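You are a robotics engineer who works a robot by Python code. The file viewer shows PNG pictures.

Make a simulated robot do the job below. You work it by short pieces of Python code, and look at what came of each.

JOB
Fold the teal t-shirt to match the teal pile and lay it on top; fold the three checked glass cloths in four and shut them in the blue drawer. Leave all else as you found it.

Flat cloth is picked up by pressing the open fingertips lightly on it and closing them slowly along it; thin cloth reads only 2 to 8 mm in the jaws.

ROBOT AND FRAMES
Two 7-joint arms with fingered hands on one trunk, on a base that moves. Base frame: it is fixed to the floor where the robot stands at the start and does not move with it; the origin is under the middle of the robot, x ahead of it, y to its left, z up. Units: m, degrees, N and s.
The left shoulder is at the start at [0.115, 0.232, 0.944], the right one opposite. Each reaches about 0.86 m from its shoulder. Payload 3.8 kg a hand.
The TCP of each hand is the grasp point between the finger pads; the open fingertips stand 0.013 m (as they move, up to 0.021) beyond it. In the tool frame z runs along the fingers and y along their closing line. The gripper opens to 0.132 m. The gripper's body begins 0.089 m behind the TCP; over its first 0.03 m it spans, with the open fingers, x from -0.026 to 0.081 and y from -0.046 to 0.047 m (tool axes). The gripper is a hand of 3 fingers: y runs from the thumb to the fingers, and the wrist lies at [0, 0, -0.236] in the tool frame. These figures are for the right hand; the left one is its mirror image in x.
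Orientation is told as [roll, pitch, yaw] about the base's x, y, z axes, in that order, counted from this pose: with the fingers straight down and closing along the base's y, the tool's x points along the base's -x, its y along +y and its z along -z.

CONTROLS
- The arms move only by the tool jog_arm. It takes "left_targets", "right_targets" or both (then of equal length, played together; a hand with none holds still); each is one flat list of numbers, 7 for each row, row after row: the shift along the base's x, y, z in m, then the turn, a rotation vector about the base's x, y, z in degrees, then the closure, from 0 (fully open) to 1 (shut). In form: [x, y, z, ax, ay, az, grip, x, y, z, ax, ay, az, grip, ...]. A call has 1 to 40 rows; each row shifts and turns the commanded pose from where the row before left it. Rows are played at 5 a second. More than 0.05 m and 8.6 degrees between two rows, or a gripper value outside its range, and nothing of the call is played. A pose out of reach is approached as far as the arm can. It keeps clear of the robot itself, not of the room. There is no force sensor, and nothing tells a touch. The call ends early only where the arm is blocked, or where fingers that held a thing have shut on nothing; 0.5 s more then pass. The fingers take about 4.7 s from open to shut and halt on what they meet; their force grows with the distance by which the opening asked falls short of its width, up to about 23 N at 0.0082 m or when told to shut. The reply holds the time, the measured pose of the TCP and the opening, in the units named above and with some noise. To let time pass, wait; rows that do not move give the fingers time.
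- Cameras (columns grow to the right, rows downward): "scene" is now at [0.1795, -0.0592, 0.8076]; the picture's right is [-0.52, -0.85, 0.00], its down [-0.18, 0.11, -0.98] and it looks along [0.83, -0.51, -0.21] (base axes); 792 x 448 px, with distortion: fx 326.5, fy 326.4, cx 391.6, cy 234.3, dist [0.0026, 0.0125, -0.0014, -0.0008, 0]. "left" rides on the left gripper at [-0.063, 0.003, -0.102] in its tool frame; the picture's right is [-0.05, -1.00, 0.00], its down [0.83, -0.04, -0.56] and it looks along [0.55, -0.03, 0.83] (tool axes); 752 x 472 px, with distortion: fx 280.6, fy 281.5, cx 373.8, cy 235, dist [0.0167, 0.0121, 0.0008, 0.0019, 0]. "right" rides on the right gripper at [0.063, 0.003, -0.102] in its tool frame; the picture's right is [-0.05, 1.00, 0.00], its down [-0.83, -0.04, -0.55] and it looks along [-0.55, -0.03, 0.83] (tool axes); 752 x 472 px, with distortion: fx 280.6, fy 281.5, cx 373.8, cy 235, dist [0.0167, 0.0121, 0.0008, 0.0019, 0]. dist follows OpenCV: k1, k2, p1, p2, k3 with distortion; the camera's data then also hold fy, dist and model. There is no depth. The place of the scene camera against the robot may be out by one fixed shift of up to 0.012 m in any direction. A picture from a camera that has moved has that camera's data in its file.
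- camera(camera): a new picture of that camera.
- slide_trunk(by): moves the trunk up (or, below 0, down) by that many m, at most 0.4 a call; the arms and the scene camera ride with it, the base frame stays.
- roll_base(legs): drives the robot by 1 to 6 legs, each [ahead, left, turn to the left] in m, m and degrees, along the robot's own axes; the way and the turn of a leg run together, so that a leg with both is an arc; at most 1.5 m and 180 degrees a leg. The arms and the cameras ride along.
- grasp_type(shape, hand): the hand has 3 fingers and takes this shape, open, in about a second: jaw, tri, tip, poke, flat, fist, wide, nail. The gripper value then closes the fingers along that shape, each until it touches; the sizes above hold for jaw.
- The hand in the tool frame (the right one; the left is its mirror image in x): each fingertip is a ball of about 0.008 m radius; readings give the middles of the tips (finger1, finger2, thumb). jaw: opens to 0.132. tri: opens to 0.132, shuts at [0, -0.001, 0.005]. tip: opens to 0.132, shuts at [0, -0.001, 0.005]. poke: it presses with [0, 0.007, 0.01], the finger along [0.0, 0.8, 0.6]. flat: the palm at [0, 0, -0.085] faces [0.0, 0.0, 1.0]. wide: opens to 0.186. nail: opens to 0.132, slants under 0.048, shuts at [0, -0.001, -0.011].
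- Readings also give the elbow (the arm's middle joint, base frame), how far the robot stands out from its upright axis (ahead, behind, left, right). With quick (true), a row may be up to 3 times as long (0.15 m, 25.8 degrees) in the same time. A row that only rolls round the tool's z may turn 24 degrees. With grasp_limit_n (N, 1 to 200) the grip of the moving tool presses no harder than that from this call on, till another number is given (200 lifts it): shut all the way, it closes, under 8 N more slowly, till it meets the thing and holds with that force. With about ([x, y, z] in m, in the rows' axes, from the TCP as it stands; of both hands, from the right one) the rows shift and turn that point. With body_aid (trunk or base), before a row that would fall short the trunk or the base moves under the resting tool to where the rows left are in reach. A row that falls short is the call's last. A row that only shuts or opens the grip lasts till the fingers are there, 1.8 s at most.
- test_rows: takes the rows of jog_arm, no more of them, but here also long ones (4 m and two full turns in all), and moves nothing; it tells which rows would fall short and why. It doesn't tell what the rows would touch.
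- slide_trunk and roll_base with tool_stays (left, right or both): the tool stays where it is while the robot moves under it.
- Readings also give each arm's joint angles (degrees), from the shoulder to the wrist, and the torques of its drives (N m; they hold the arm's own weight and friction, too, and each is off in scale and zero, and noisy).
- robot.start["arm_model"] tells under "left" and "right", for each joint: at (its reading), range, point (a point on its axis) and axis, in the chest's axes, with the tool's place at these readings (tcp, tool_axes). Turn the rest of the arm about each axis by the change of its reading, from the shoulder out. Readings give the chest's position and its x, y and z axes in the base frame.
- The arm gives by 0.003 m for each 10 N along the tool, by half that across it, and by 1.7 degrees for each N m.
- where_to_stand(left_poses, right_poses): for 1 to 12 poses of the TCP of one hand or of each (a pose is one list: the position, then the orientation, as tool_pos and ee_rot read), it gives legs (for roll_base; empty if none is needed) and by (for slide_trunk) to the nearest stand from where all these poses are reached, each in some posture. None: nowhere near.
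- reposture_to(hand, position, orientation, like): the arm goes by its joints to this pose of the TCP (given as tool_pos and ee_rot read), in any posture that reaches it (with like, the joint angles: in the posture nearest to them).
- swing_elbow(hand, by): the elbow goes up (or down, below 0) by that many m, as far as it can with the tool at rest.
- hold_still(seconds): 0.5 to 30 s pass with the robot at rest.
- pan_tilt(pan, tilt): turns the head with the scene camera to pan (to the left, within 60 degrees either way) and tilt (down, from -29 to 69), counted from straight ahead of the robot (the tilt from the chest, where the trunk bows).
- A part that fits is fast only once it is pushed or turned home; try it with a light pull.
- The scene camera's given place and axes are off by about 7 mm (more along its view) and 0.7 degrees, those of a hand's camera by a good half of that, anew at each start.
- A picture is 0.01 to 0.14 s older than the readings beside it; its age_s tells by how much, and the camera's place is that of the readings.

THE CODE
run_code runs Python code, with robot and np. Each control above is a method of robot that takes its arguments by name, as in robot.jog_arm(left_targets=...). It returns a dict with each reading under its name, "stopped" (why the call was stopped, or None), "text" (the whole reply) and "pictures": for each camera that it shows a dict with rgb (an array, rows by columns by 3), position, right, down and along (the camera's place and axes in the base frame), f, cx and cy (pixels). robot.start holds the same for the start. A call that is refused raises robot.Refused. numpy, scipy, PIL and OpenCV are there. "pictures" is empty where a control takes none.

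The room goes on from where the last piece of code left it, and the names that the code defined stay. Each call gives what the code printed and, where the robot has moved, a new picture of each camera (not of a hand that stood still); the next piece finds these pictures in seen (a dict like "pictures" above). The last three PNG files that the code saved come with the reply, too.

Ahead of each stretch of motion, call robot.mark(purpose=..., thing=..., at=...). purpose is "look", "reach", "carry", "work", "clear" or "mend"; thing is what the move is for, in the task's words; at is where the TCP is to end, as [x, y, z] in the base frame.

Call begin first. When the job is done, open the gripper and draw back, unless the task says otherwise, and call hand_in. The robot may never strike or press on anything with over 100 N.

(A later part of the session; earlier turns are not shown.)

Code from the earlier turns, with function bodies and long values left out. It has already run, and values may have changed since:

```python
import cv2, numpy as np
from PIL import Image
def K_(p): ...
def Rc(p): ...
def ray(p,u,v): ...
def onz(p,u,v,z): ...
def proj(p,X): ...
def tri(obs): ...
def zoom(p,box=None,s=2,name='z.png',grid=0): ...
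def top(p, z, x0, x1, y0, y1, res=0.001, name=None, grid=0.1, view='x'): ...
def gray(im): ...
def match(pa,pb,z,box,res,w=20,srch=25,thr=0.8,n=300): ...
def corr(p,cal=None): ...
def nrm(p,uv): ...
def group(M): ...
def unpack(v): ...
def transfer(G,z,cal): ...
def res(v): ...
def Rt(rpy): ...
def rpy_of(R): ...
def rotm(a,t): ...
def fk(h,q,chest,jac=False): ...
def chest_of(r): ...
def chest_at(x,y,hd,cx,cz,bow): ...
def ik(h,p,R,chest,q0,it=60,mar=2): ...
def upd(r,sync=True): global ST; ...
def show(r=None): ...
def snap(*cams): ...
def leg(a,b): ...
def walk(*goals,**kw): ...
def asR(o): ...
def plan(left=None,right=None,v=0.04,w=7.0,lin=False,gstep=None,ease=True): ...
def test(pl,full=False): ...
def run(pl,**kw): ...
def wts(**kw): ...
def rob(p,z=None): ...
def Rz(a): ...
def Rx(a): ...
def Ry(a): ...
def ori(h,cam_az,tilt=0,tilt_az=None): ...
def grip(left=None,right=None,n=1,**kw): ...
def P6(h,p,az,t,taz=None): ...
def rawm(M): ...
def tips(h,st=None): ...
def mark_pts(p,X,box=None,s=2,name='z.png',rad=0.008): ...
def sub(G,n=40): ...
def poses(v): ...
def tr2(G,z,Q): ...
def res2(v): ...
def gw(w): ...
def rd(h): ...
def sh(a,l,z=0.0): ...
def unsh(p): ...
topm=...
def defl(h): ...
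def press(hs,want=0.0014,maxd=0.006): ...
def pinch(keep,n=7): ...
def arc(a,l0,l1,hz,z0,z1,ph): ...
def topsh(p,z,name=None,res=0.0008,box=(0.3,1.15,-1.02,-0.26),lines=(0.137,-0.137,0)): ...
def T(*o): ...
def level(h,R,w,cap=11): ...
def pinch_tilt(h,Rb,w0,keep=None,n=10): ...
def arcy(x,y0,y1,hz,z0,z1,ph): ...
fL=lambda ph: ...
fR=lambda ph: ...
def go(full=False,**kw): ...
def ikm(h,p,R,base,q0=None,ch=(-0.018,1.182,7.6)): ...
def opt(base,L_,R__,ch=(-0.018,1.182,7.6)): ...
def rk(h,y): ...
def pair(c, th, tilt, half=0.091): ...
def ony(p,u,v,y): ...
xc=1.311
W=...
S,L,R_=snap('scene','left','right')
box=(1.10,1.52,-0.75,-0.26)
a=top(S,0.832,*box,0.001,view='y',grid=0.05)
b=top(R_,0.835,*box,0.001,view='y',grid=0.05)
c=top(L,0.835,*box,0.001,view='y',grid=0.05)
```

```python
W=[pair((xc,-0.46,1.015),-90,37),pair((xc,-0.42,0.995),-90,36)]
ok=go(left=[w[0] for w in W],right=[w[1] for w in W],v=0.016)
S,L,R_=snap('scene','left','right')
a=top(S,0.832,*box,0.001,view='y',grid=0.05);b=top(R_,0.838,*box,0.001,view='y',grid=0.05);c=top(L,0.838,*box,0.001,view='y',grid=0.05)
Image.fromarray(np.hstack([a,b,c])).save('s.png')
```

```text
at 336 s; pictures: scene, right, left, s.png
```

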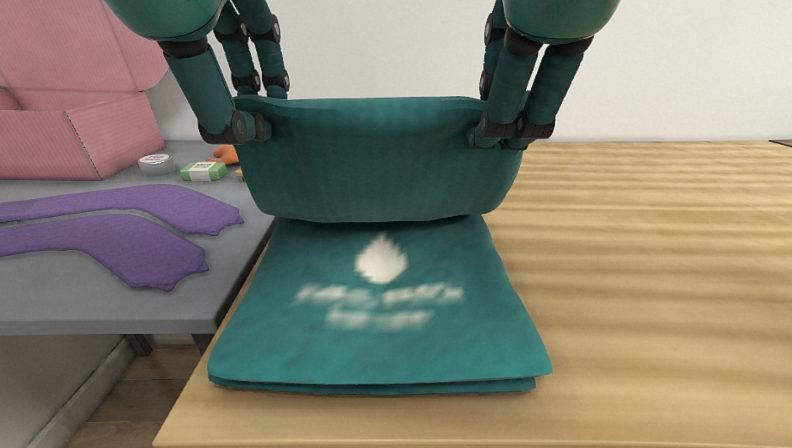

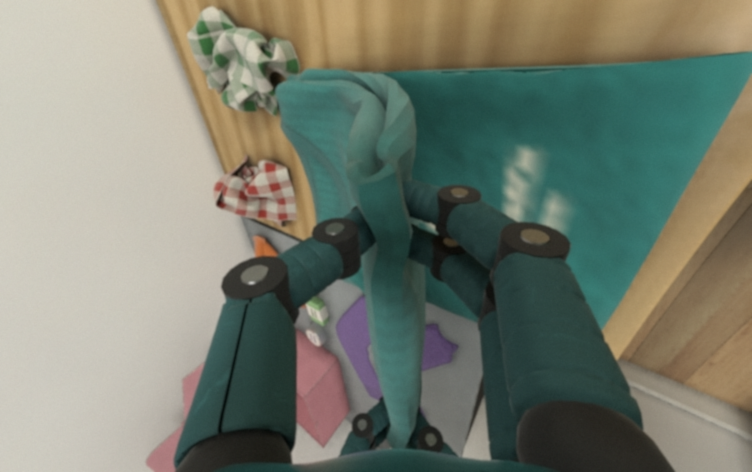

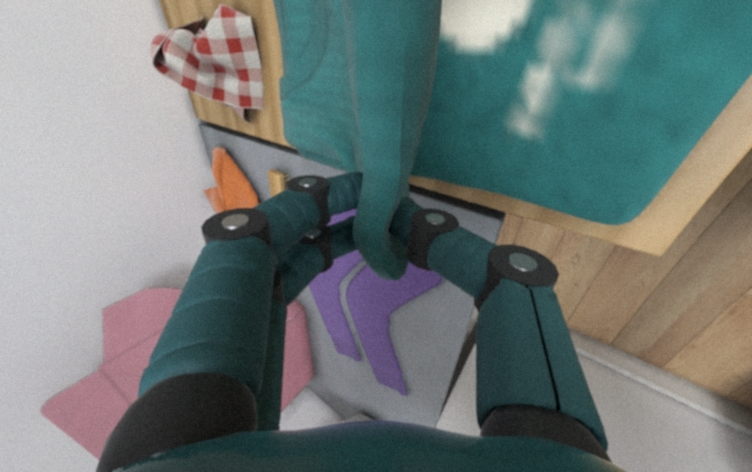

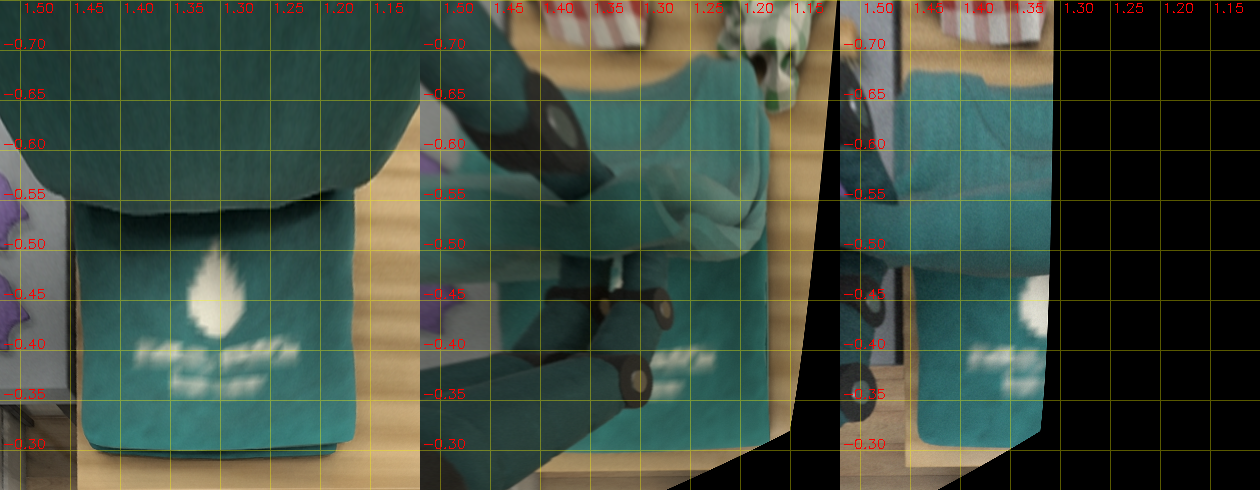

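```python
W=[pair((xc,-0.37,0.95),-90,36),pair((xc,-0.335,0.895),-90,36),pair((xc,-0.324,0.856),-90,38)]
ok=go(full=True,left=[w[0] for w in W],right=[w[1] for w in W],v=0.016)
upd(robot.pan_tilt(pan=0,tilt=45),sync=False)
S,L,R_=snap('scene','left','right')
a=top(S,0.845,*box,0.001,view='y',grid=0.05);b=top(R_,0.845,*box,0.001,view='y',grid=0.05);c=top(L,0.845,*box,0.001,view='y',grid=0.05)
Image.fromarray(np.hstack([a,b,c])).save('s.png');zoom(S,(130,40,660,448),2.3,'s2.png');show()
```

```text
12 rows; every row is in reach
left fingertips at the last pose, as now bent (base frame): [[1.39, -0.333, 0.859], [1.414, -0.333, 0.858], [1.402, -0.316, 0.848]]
right fingertips at the last pose, as now bent (base frame): [[1.208, -0.317, 0.844], [1.232, -0.317, 0.845], [1.22, -0.331, 0.858]]
left [1.4017, -0.3234, 0.8568] [38.2, 0.0, -179.9] w 0.0111 q [82.8, 45.4, -101.7, 136.1, -153.0, 88.5, -60.1] elb [1.665, -0.2629, 1.154]
right [1.2207, -0.3234, 0.8583] [-38.3, -0.2, 0.1] w 0.0064 q [75.5, 39.7, -92.0, 132.7, -153.1, 95.0, 113.3] elb [0.9402, -0.2608, 1.1089]
t 340.5 base [1.2917, 0.0565, -90.4] out [0.4, 0.28, 0.44, 0.42] chest [1.2936, 0.0717, 1.1829] bow 7.2 trunk [-0.481, 0.001]
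at 341 s; pictures: scene, right, left, s.png, s2.png
```

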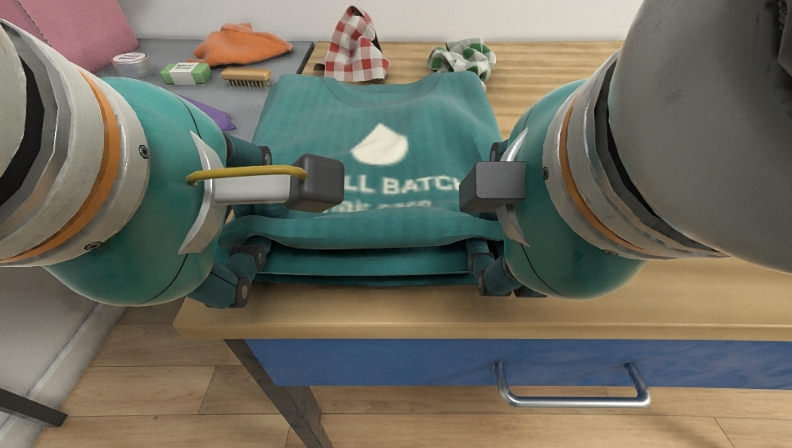

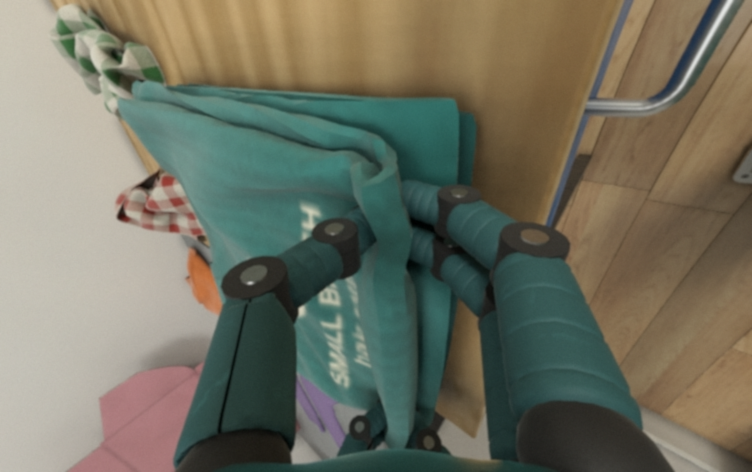

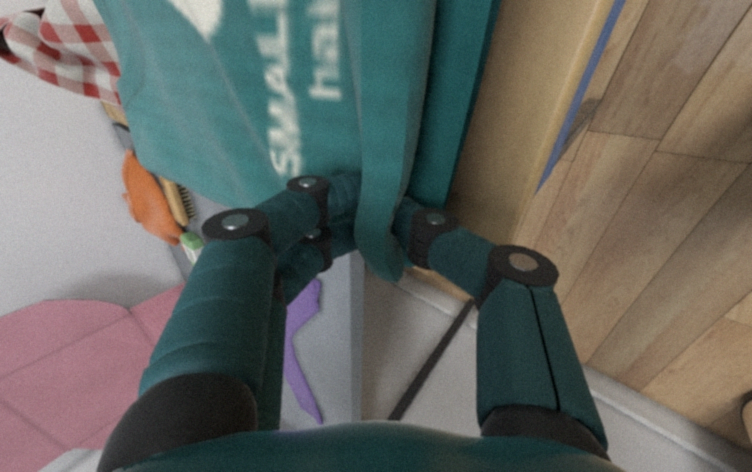

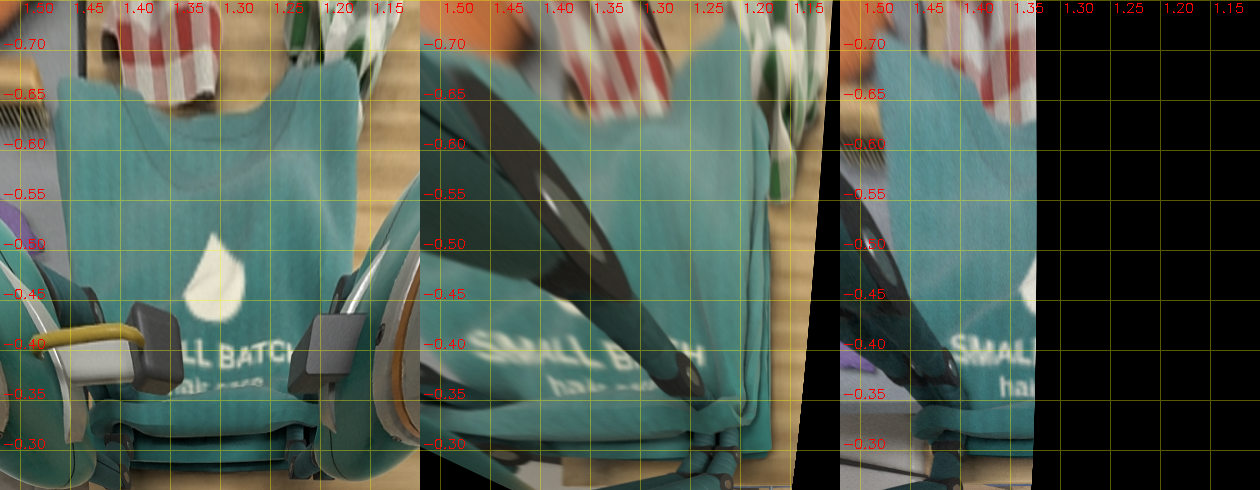

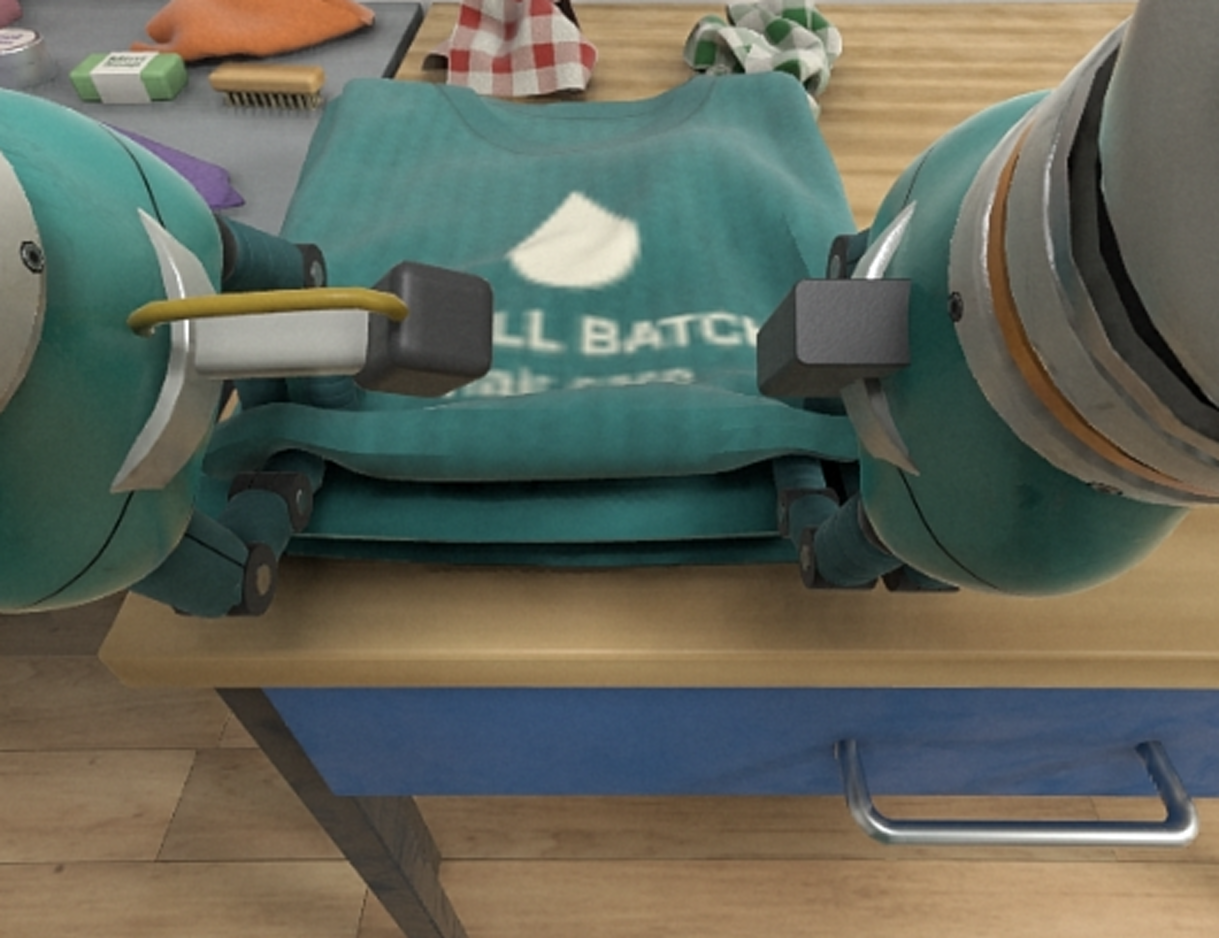

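```python
robot.mark(purpose='clear',thing='teal t-shirt',at=[1.43,-0.33,0.99])
g=gw(0.05)
W=[pair((xc,-0.316,0.874),-90,36),pair((xc,-0.296,0.888),-90,28),pair((xc,-0.30,0.93),-90,22,0.10),pair((xc,-0.36,1.0),-90,18,0.16)]
Lw=[w[0]+(g,) for w in W];Rw=[w[1]+(g,) for w in W]
Lw[-1]=(Lw[-1][0],ori('left',-140,18,-90),g);Rw[-1]=(Rw[-1][0],ori('right',-140,18,-90),g)
ok=go(full=True,left=Lw,right=Rw,v=[0.01,0.015,0.03,0.04],gstep=0.04,w=8)
S,L,R_=snap('scene','left','right')
zoom(S,(150,0,600,330),2.8,'s2.png');show()
```

```text
19 rows; every row is in reach
left fingertips at the last pose, as now bent (base frame): [[1.468, -0.374, 1.002], [1.486, -0.36, 0.996], [1.463, -0.351, 0.995]]
right fingertips at the last pose, as now bent (base frame): [[1.133, -0.359, 0.995], [1.153, -0.345, 0.99], [1.156, -0.366, 0.999]]
left [1.4713, -0.3594, 1.0007] [14.1, -11.5, -141.4] w 0.0497 q [95.9, 70.8, -80.0, 129.1, -99.3, 77.6, -58.6] elb [1.753, -0.1959, 1.268]
right [1.1504, -0.3599, 1.001] [-14.0, 11.5, 38.6] w 0.0504 q [91.1, 63.0, -72.3, 127.1, -101.1, 84.5, 45.0] elb [0.8581, -0.2239, 1.2408]
t 344.8 base [1.2917, 0.0565, -90.4] out [0.46, 0.28, 0.53, 0.5] chest [1.2936, 0.071, 1.1826] bow 7.3 trunk [-0.481, 0.001]
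at 345 s; pictures: scene, right, left, s2.png
```

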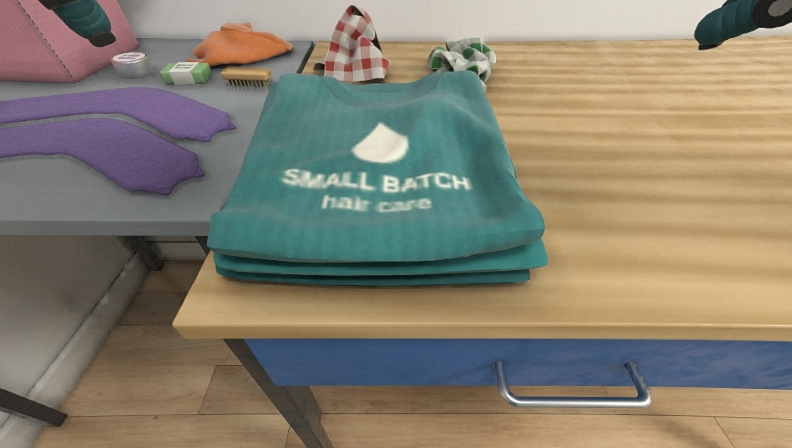

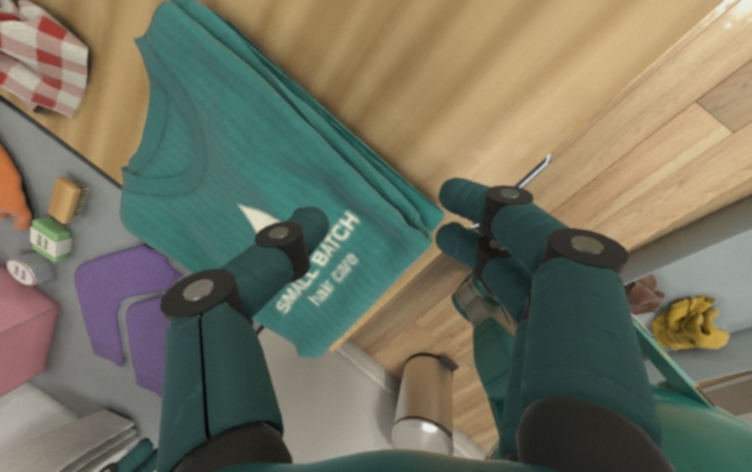

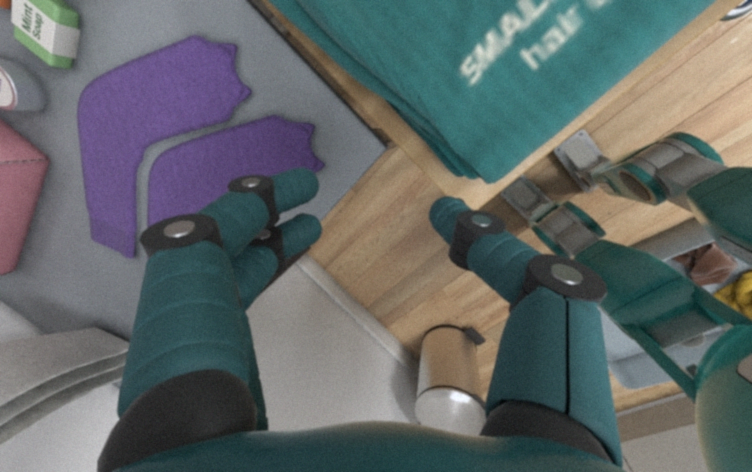

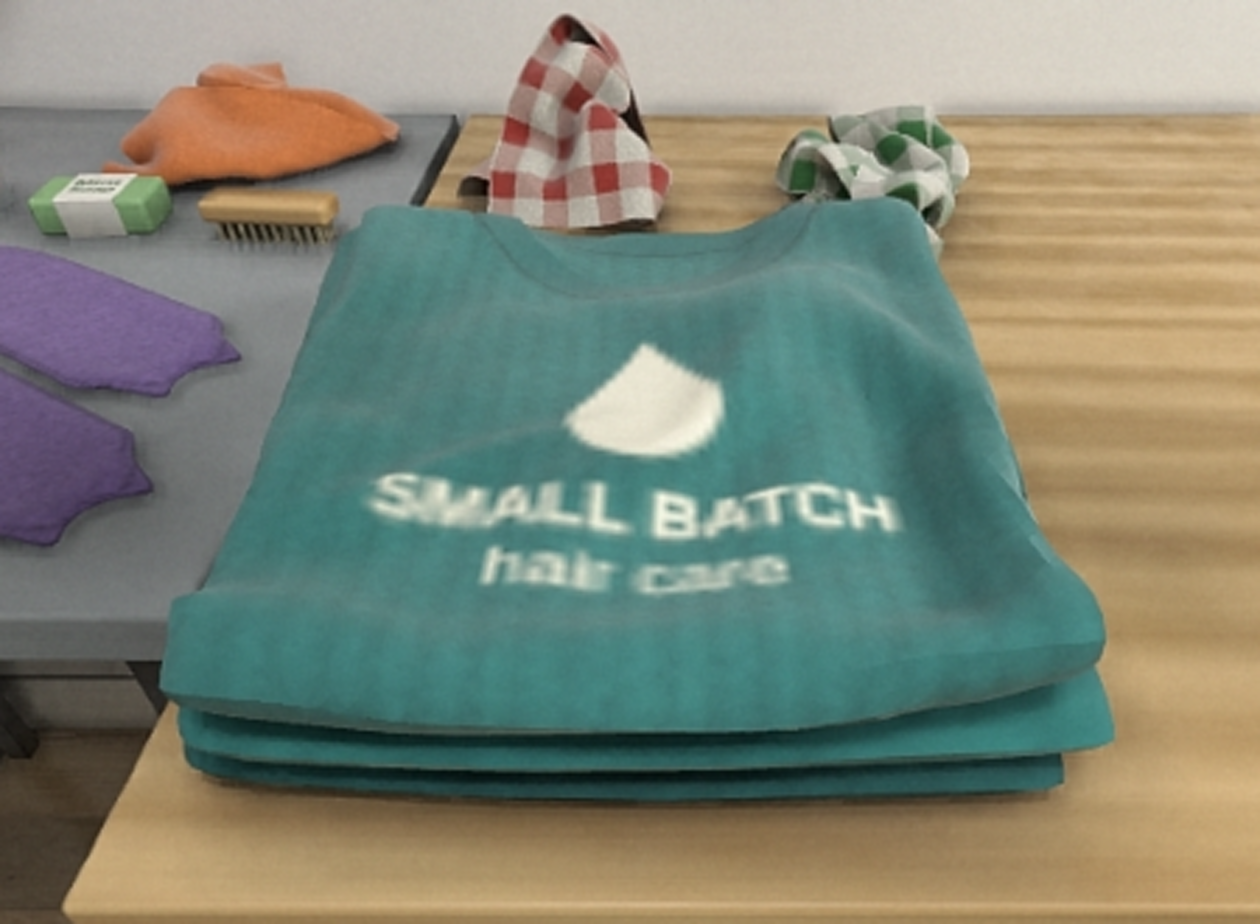

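```python
robot.mark(purpose='reach',thing='red checked glass cloth',at=[1.36,-0.76,0.83])
walk((1.18,-0.115,-90))
upd(robot.pan_tilt(pan=8,tilt=25),sync=False)
S0,L0,R0=snap('scene','left','right')
ok=go(full=True,left=[((1.37,-0.735,0.985),ori('left',-90,42),gw(0.04))],right=[((1.13,-0.72,0.975),ori('right',-90,42),gw(0.04))],v=0.04,w=8)
S,L,R_=snap('scene','left','right')
zoom(L,(200,0,600,260),3.4,'l.png',grid=20);zoom(R_,(120,0,520,260),3.4,'r.png',grid=20);zoom(S0,(250,140,530,290),5,'s.png',grid=20);show()
```

```text
8 rows; every row is in reach
left fingertips at the last pose, as now bent (base frame): [[1.403, -0.747, 0.99], [1.403, -0.729, 0.973], [1.336, -0.737, 0.982]]
right fingertips at the last pose, as now bent (base frame): [[1.098, -0.732, 0.979], [1.098, -0.714, 0.963], [1.165, -0.723, 0.972]]
left [1.3704, -0.7349, 0.986] [-0.2, -42.1, -89.8] w 0.0389 q [84.5, 58.6, -76.5, 101.4, -129.7, 64.2, -17.6] elb [1.6111, -0.4039, 1.2021]
right [1.1305, -0.7203, 0.9755] [-0.2, 42.1, 89.9] w 0.0413 q [94.8, 41.2, -86.2, 96.7, -130.4, 69.9, -2.1] elb [0.858, -0.457, 1.2178]
t 350.1 base [1.1802, -0.1186, -89.7] out [0.64, 0.28, 0.5, 0.39] chest [1.1829, -0.1017, 1.1829] bow 7.2 trunk [-0.48, 0.001]
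at 350 s; pictures: scene, right, left, l.png, r.png, s.png
```

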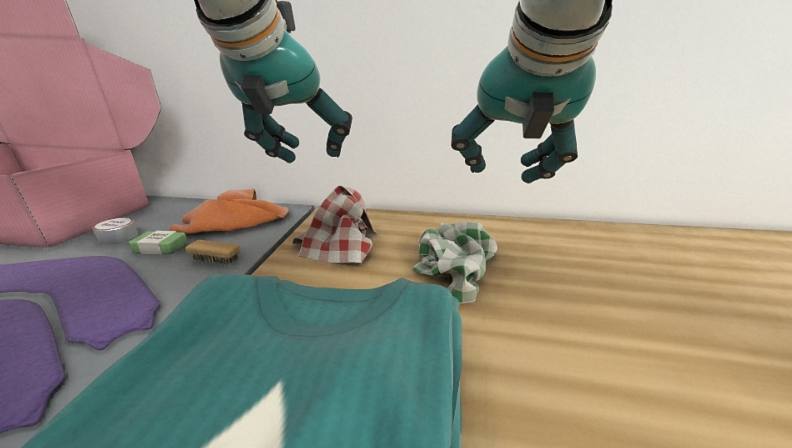

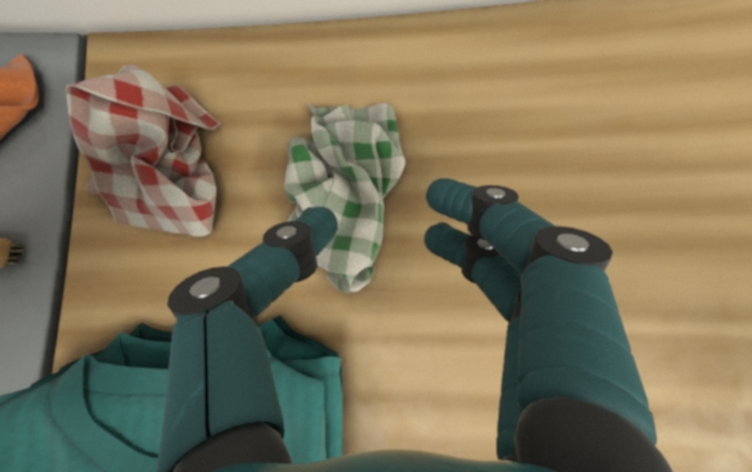

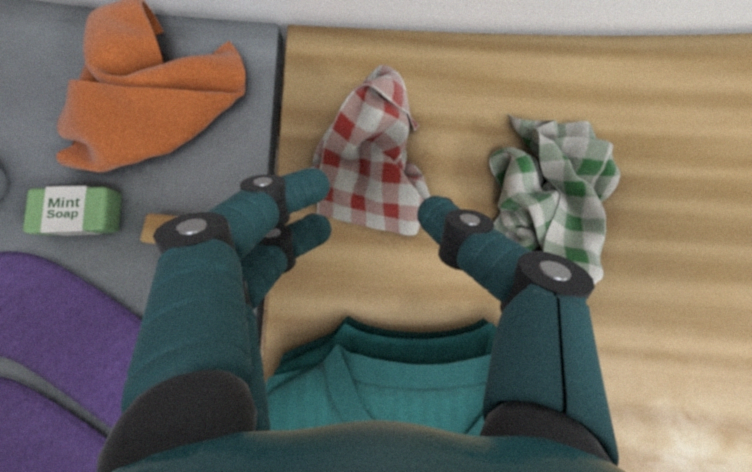

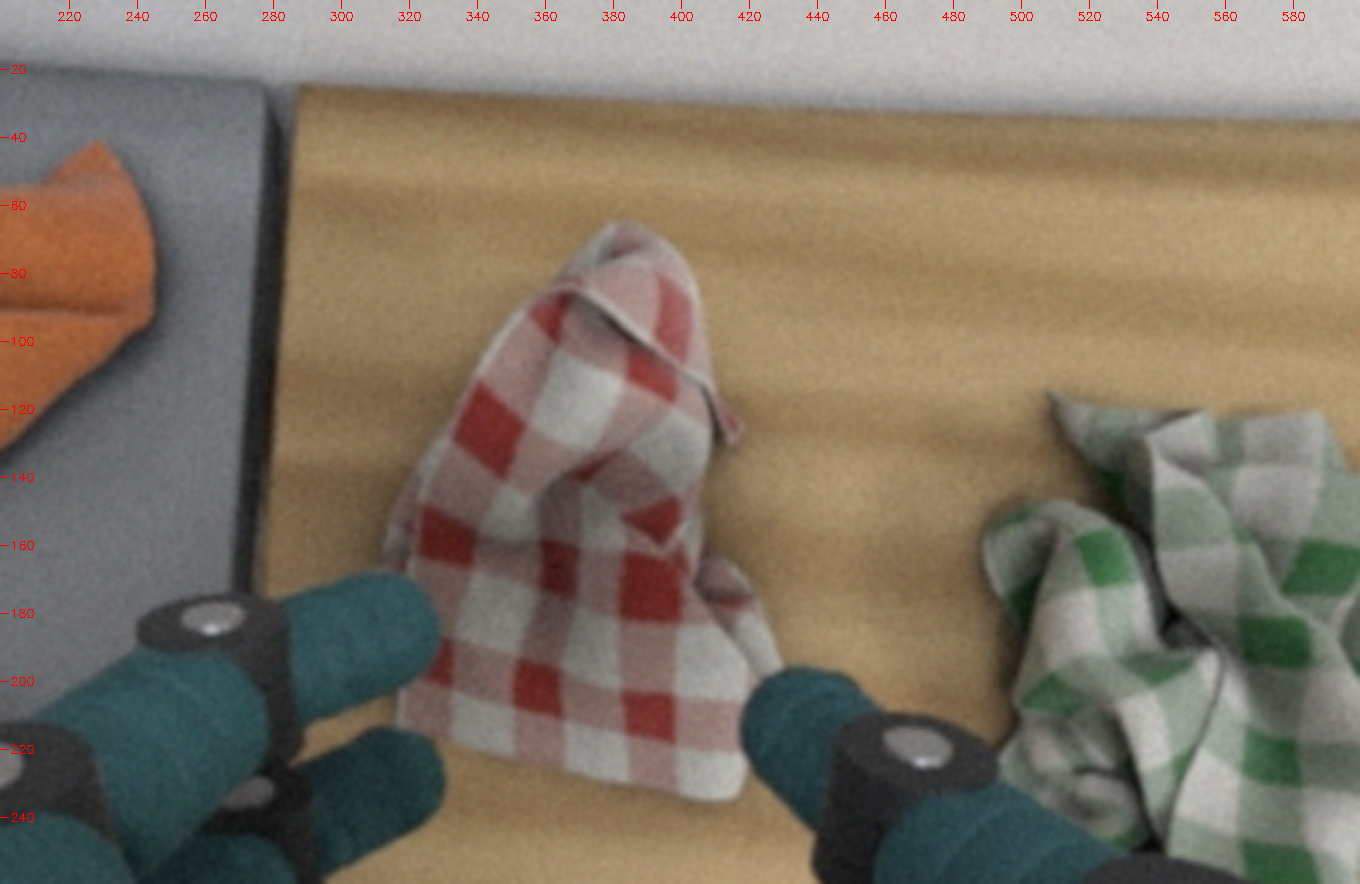

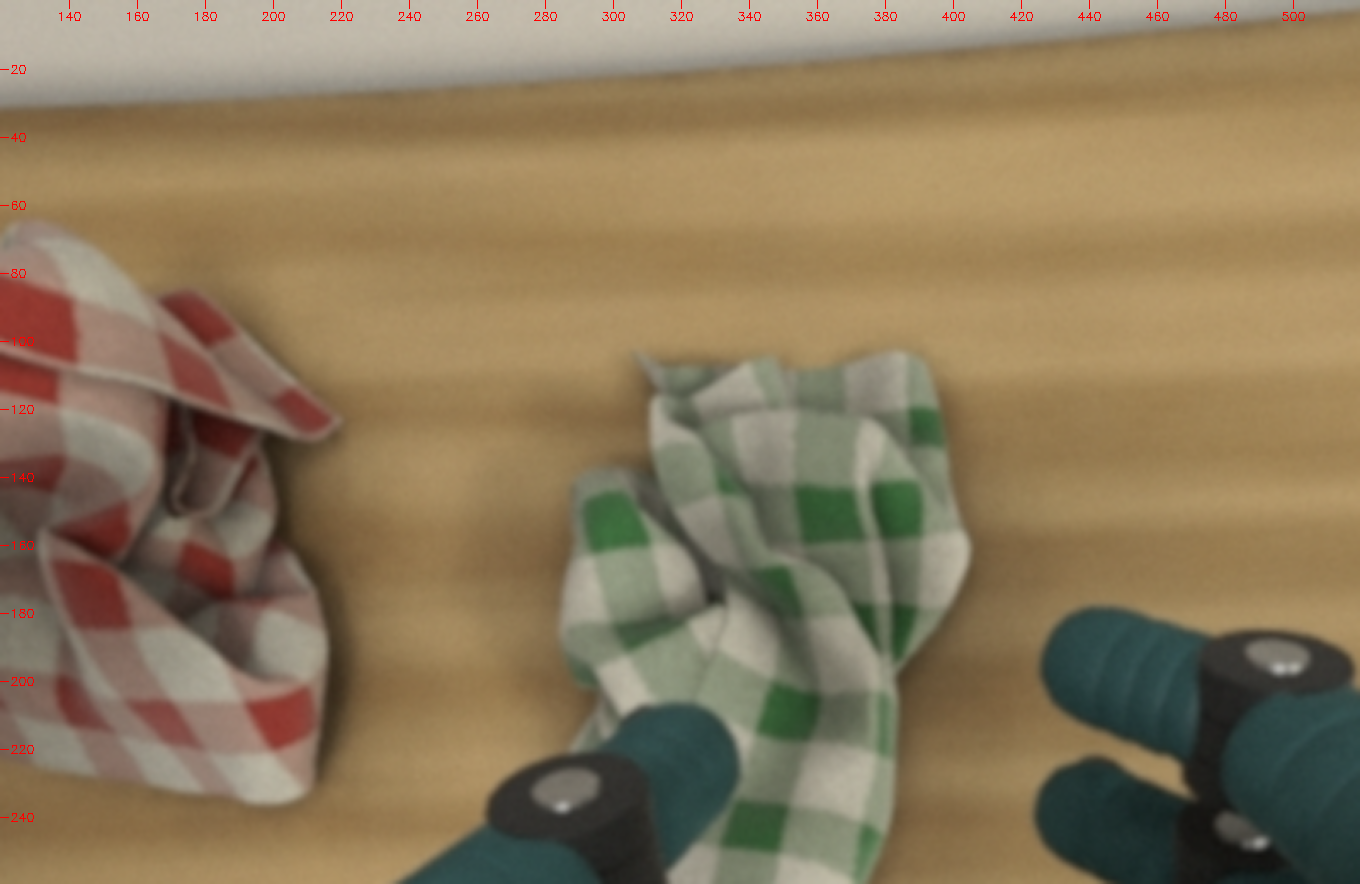

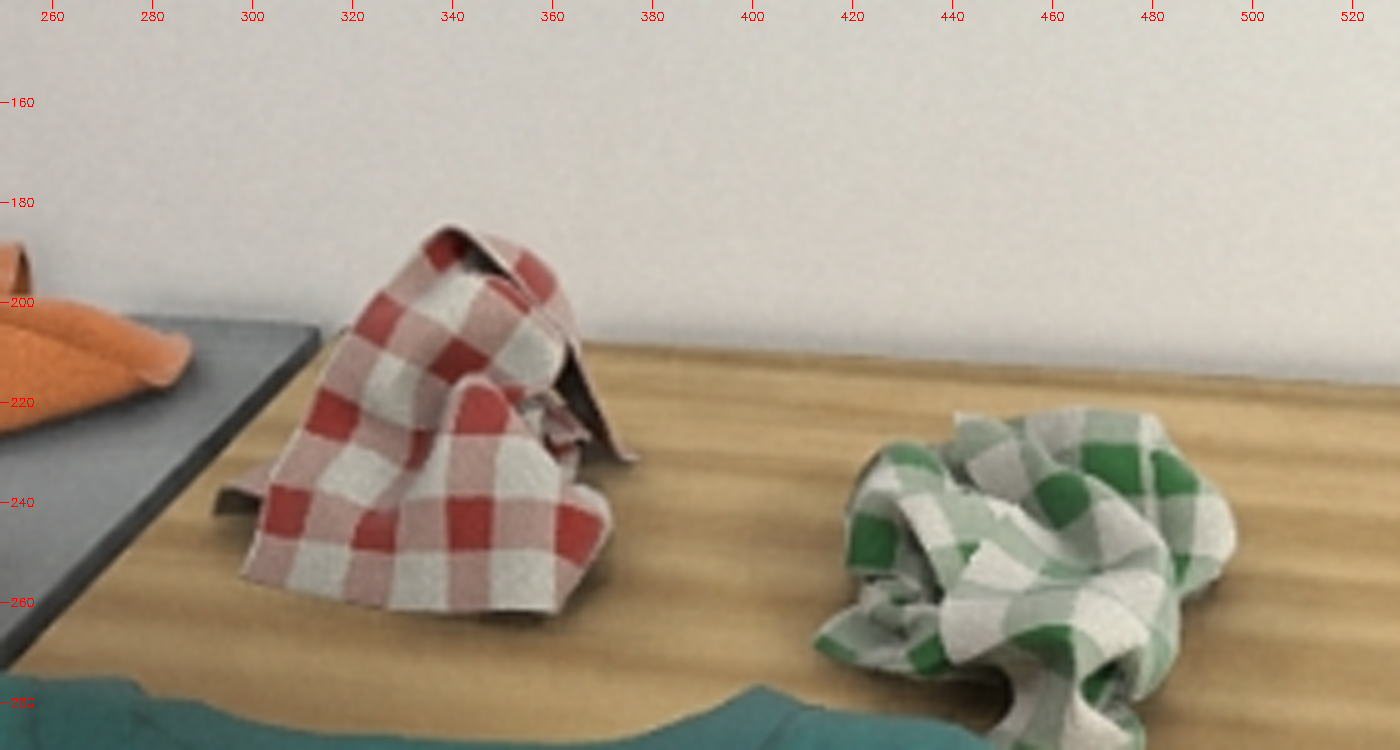

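```python
A=T((S0,298,255),(L,317,212),(R_,87,193))
B=T((S0,377,232),(L,416,128),(R_,220,124))
Pk=T((S0,340,185),(L,367,84),(R_,68,87))
C=T((S0,361,261.5),(L,416,235),(R_,208,235))
print('left part',T((S0,293,241),(L,313,162)))
print('green far corner',T((S0,441,222),(L,508,114),(R_,306,103)))
zoom(R_,(50,40,250,250),5,'r.png',grid=20)
box=(1.10,1.52,-0.95,-0.26)
a=top(L0,0.85,*box,0.001,view='y',grid=0.05);b=top(R_,0.85,*box,0.001,view='y',grid=0.05);c=top(L,0.85,*box,0.001,view='y',grid=0.05)
Image.fromarray(np.hstack([a,b,c])).save('s.png')
zoom(R_,(260,90,420,310),5,'l.png',grid=20)
```

```text
[ 1.429  -0.7842  0.8083] sh [ 1.0613 -0.3228] [[-3.7, -6.4], [-0.8, -8.6], [18.5, 13.7]]
[ 1.3128 -0.8821  0.7999] sh [ 0.9446 -0.42  ] [[-3.0, 1.0], [4.3, 0.2], [-0.0, -2.4]]
[ 1.3727 -0.8604  0.8985] sh [ 1.0046 -0.3987] [[-3.3, -0.1], [4.7, 4.0], [0.4, -5.6]]
[ 1.3134 -0.7509  0.8121] sh [ 0.9459 -0.2889] [[-4.4, 0.7], [5.1, 1.5], [1.1, -3.4]]
[ 1.4444 -0.8317  0.7989] sh [ 1.0765 -0.3703] [[4.6, -0.7], [-6.5, 2.8]]
left part [ 1.4444 -0.8317  0.7989]
[ 1.2034 -0.8935  0.8187] sh [ 0.8351 -0.4308] [[-8.5, 3.4], [12.3, -0.2], [2.9, -5.6]]
green far corner [ 1.2034 -0.8935  0.8187]
at 350 s; pictures: r.png, s.png, l.png
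```

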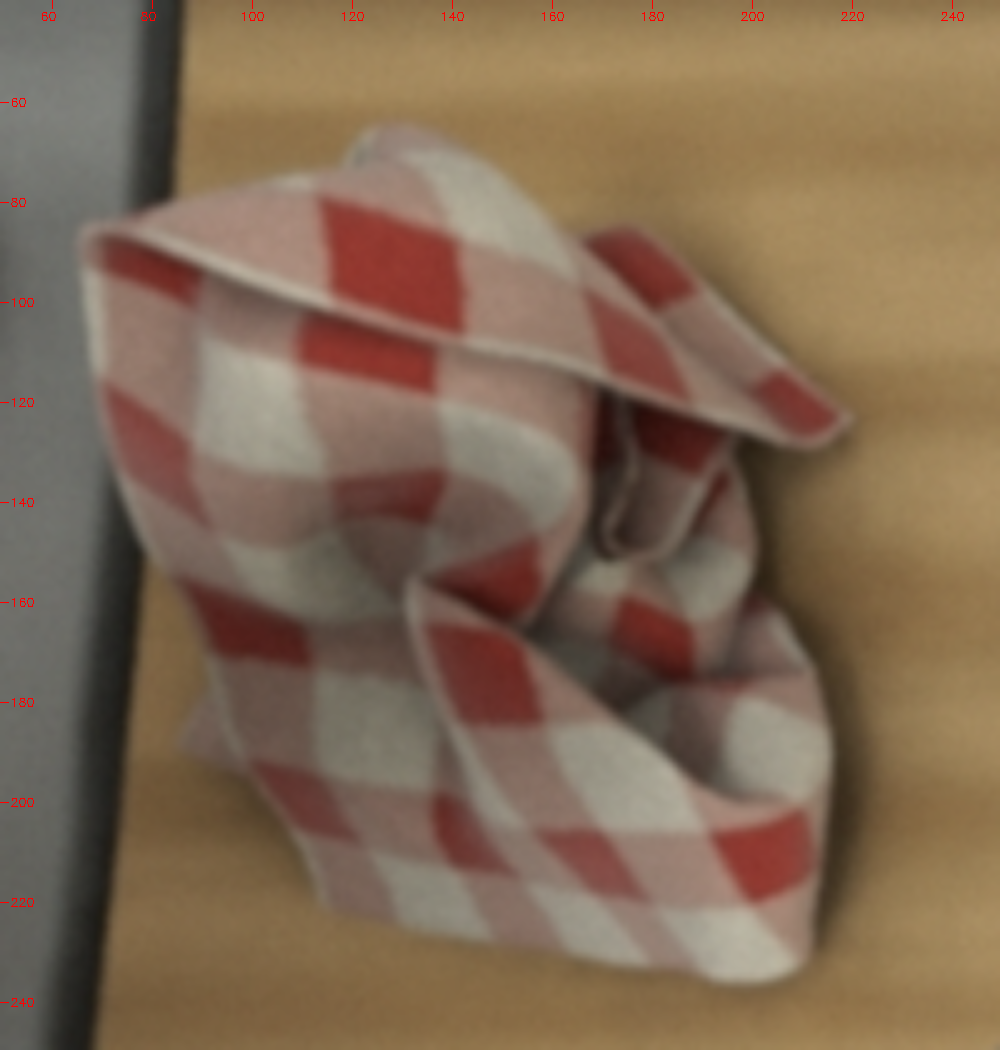

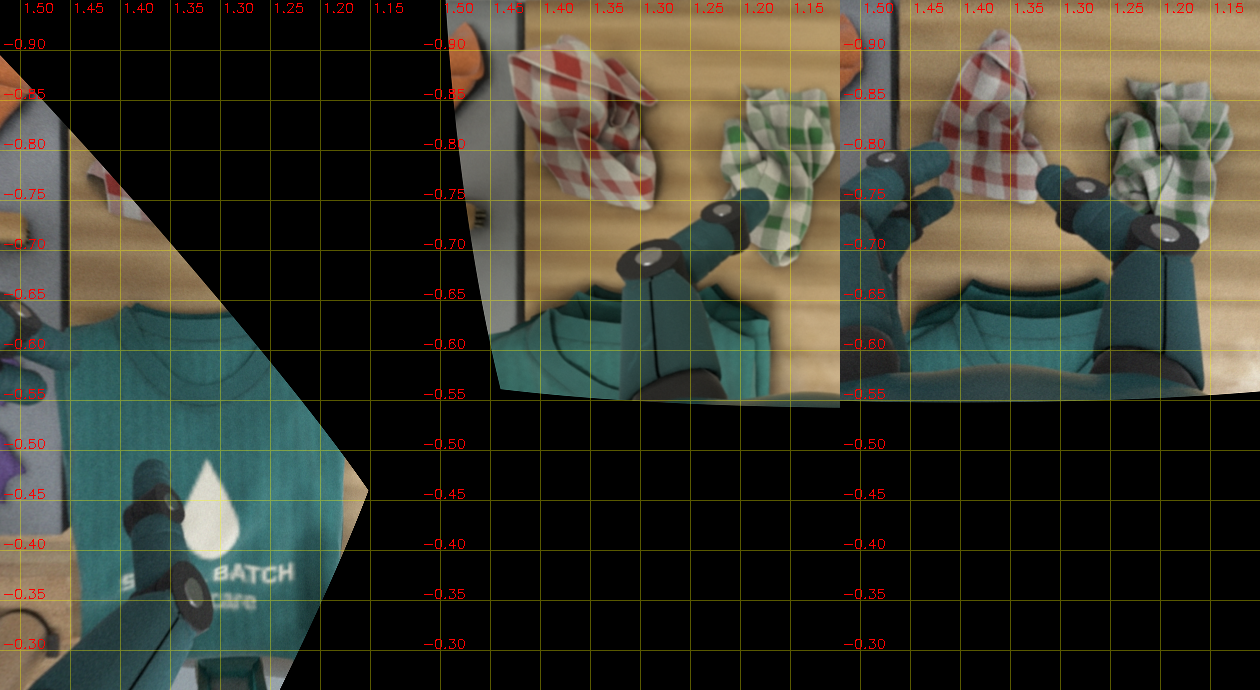

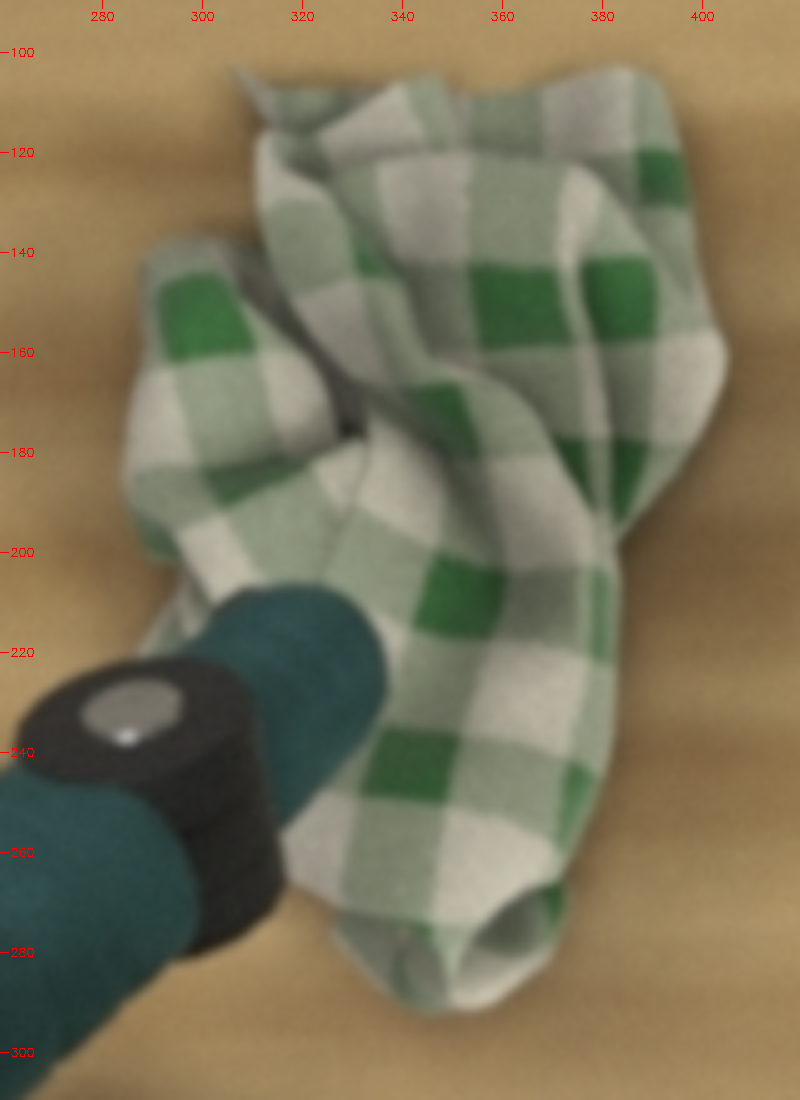

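```python
A=T((S0,298,255),(L,317,212),(R_,115,222));print(onz(L,317,212,0.805),onz(L,416,235,0.805))
for base in[(1.17,-0.112,-110),(1.17,-0.11,-118)]:
    for t in(10,15,20,25):
        m,q,pts=ikm('left',(1.385,-0.785,0.812),ori('left',-100,t,-90),base);print(base,t,m,np.round(q),np.round(pts[3],2))
```

```text
[ 1.424  -0.7731  0.8024] sh [ 1.0563 -0.3116] [[-3.2, 0.1], [4.1, 2.6], [-0.3, -4.3]]
[ 1.4282 -0.7754  0.805 ] [ 1.3176 -0.7534  0.805 ]
(1.17, -0.112, -110) 10 20 [ 72.  65. -82.  68. -92.  59. -60.] [ 1.53 -0.51  1.16]
(1.17, -0.112, -110) 15 20 [ 71.  68. -83.  74. -98.  55. -53.] [ 1.54 -0.5   1.16]
(1.17, -0.112, -110) 20 20 [  70.   70.  -83.   80. -106.   51.  -46.] [ 1.55 -0.49  1.16]
(1.17, -0.112, -110) 25 20 [  68.   72.  -84.   85. -115.   48.  -38.] [ 1.56 -0.49  1.16]
(1.17, -0.11, -118) 10 20 [ 66.  78. -83.  77. -90.  55. -56.] [ 1.53 -0.52  1.18]
(1.17, -0.11, -118) 15 20 [ 65.  80. -83.  83. -98.  51. -49.] [ 1.55 -0.51  1.18]
(1.17, -0.11, -118) 20 20 [  64.   82.  -84.   88. -106.   47.  -40.] [ 1.55 -0.51  1.19]
(1.17, -0.11, -118) 25 20 [  63.   83.  -84.   92. -116.   44.  -31.] [ 1.56 -0.5   1.19]
at 350 s; pictures: none, as the robot has not moved
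```

```python
walk((1.172,-0.114,-112),tool_stays='left')
ok=go(full=True,left=[((1.39,-0.765,0.93),ori('left',-97,20,-90)),((1.392,-0.772,0.875),ori('left',-100,8,-90),gw(0.032))],v=0.03,w=7)
upd(robot.pan_tilt(pan=38,tilt=25),sync=False)
S,L=snap('scene','left')
topm(L,0.805,(1.28,1.48,-0.88,-0.70),0.0002,tips('left'),'l.png');zoom(S,(300,130,520,300),5,'s.png',grid=20);show()
```

```text
7 rows; every row is in reach
left fingertips at the last pose, as now bent (base frame): [[1.417, -0.79, 0.871], [1.421, -0.766, 0.868], [1.363, -0.768, 0.87]]
left [1.3913, -0.7722, 0.8752] [1.3, -7.8, -100.0] w 0.0334 q [72.9, 74.2, -77.5, 77.8, -90.2, 67.5, -57.5] elb [1.5549, -0.5028, 1.1911]
right [0.898, -0.6503, 0.9753] [-0.1, 42.0, 67.6] w 0.0413 q [96.0, 41.3, -87.3, 96.8, -129.8, 69.4, -1.5] elb [0.7468, -0.3041, 1.222]
t 357.0 base [1.1715, -0.1131, -112.1] out [0.63, 0.28, 0.57, 0.39] chest [1.1815, -0.0992, 1.1823] bow 7.4 trunk [-0.48, 0.001]
at 357 s; pictures: scene, right, left, l.png, s.png
```

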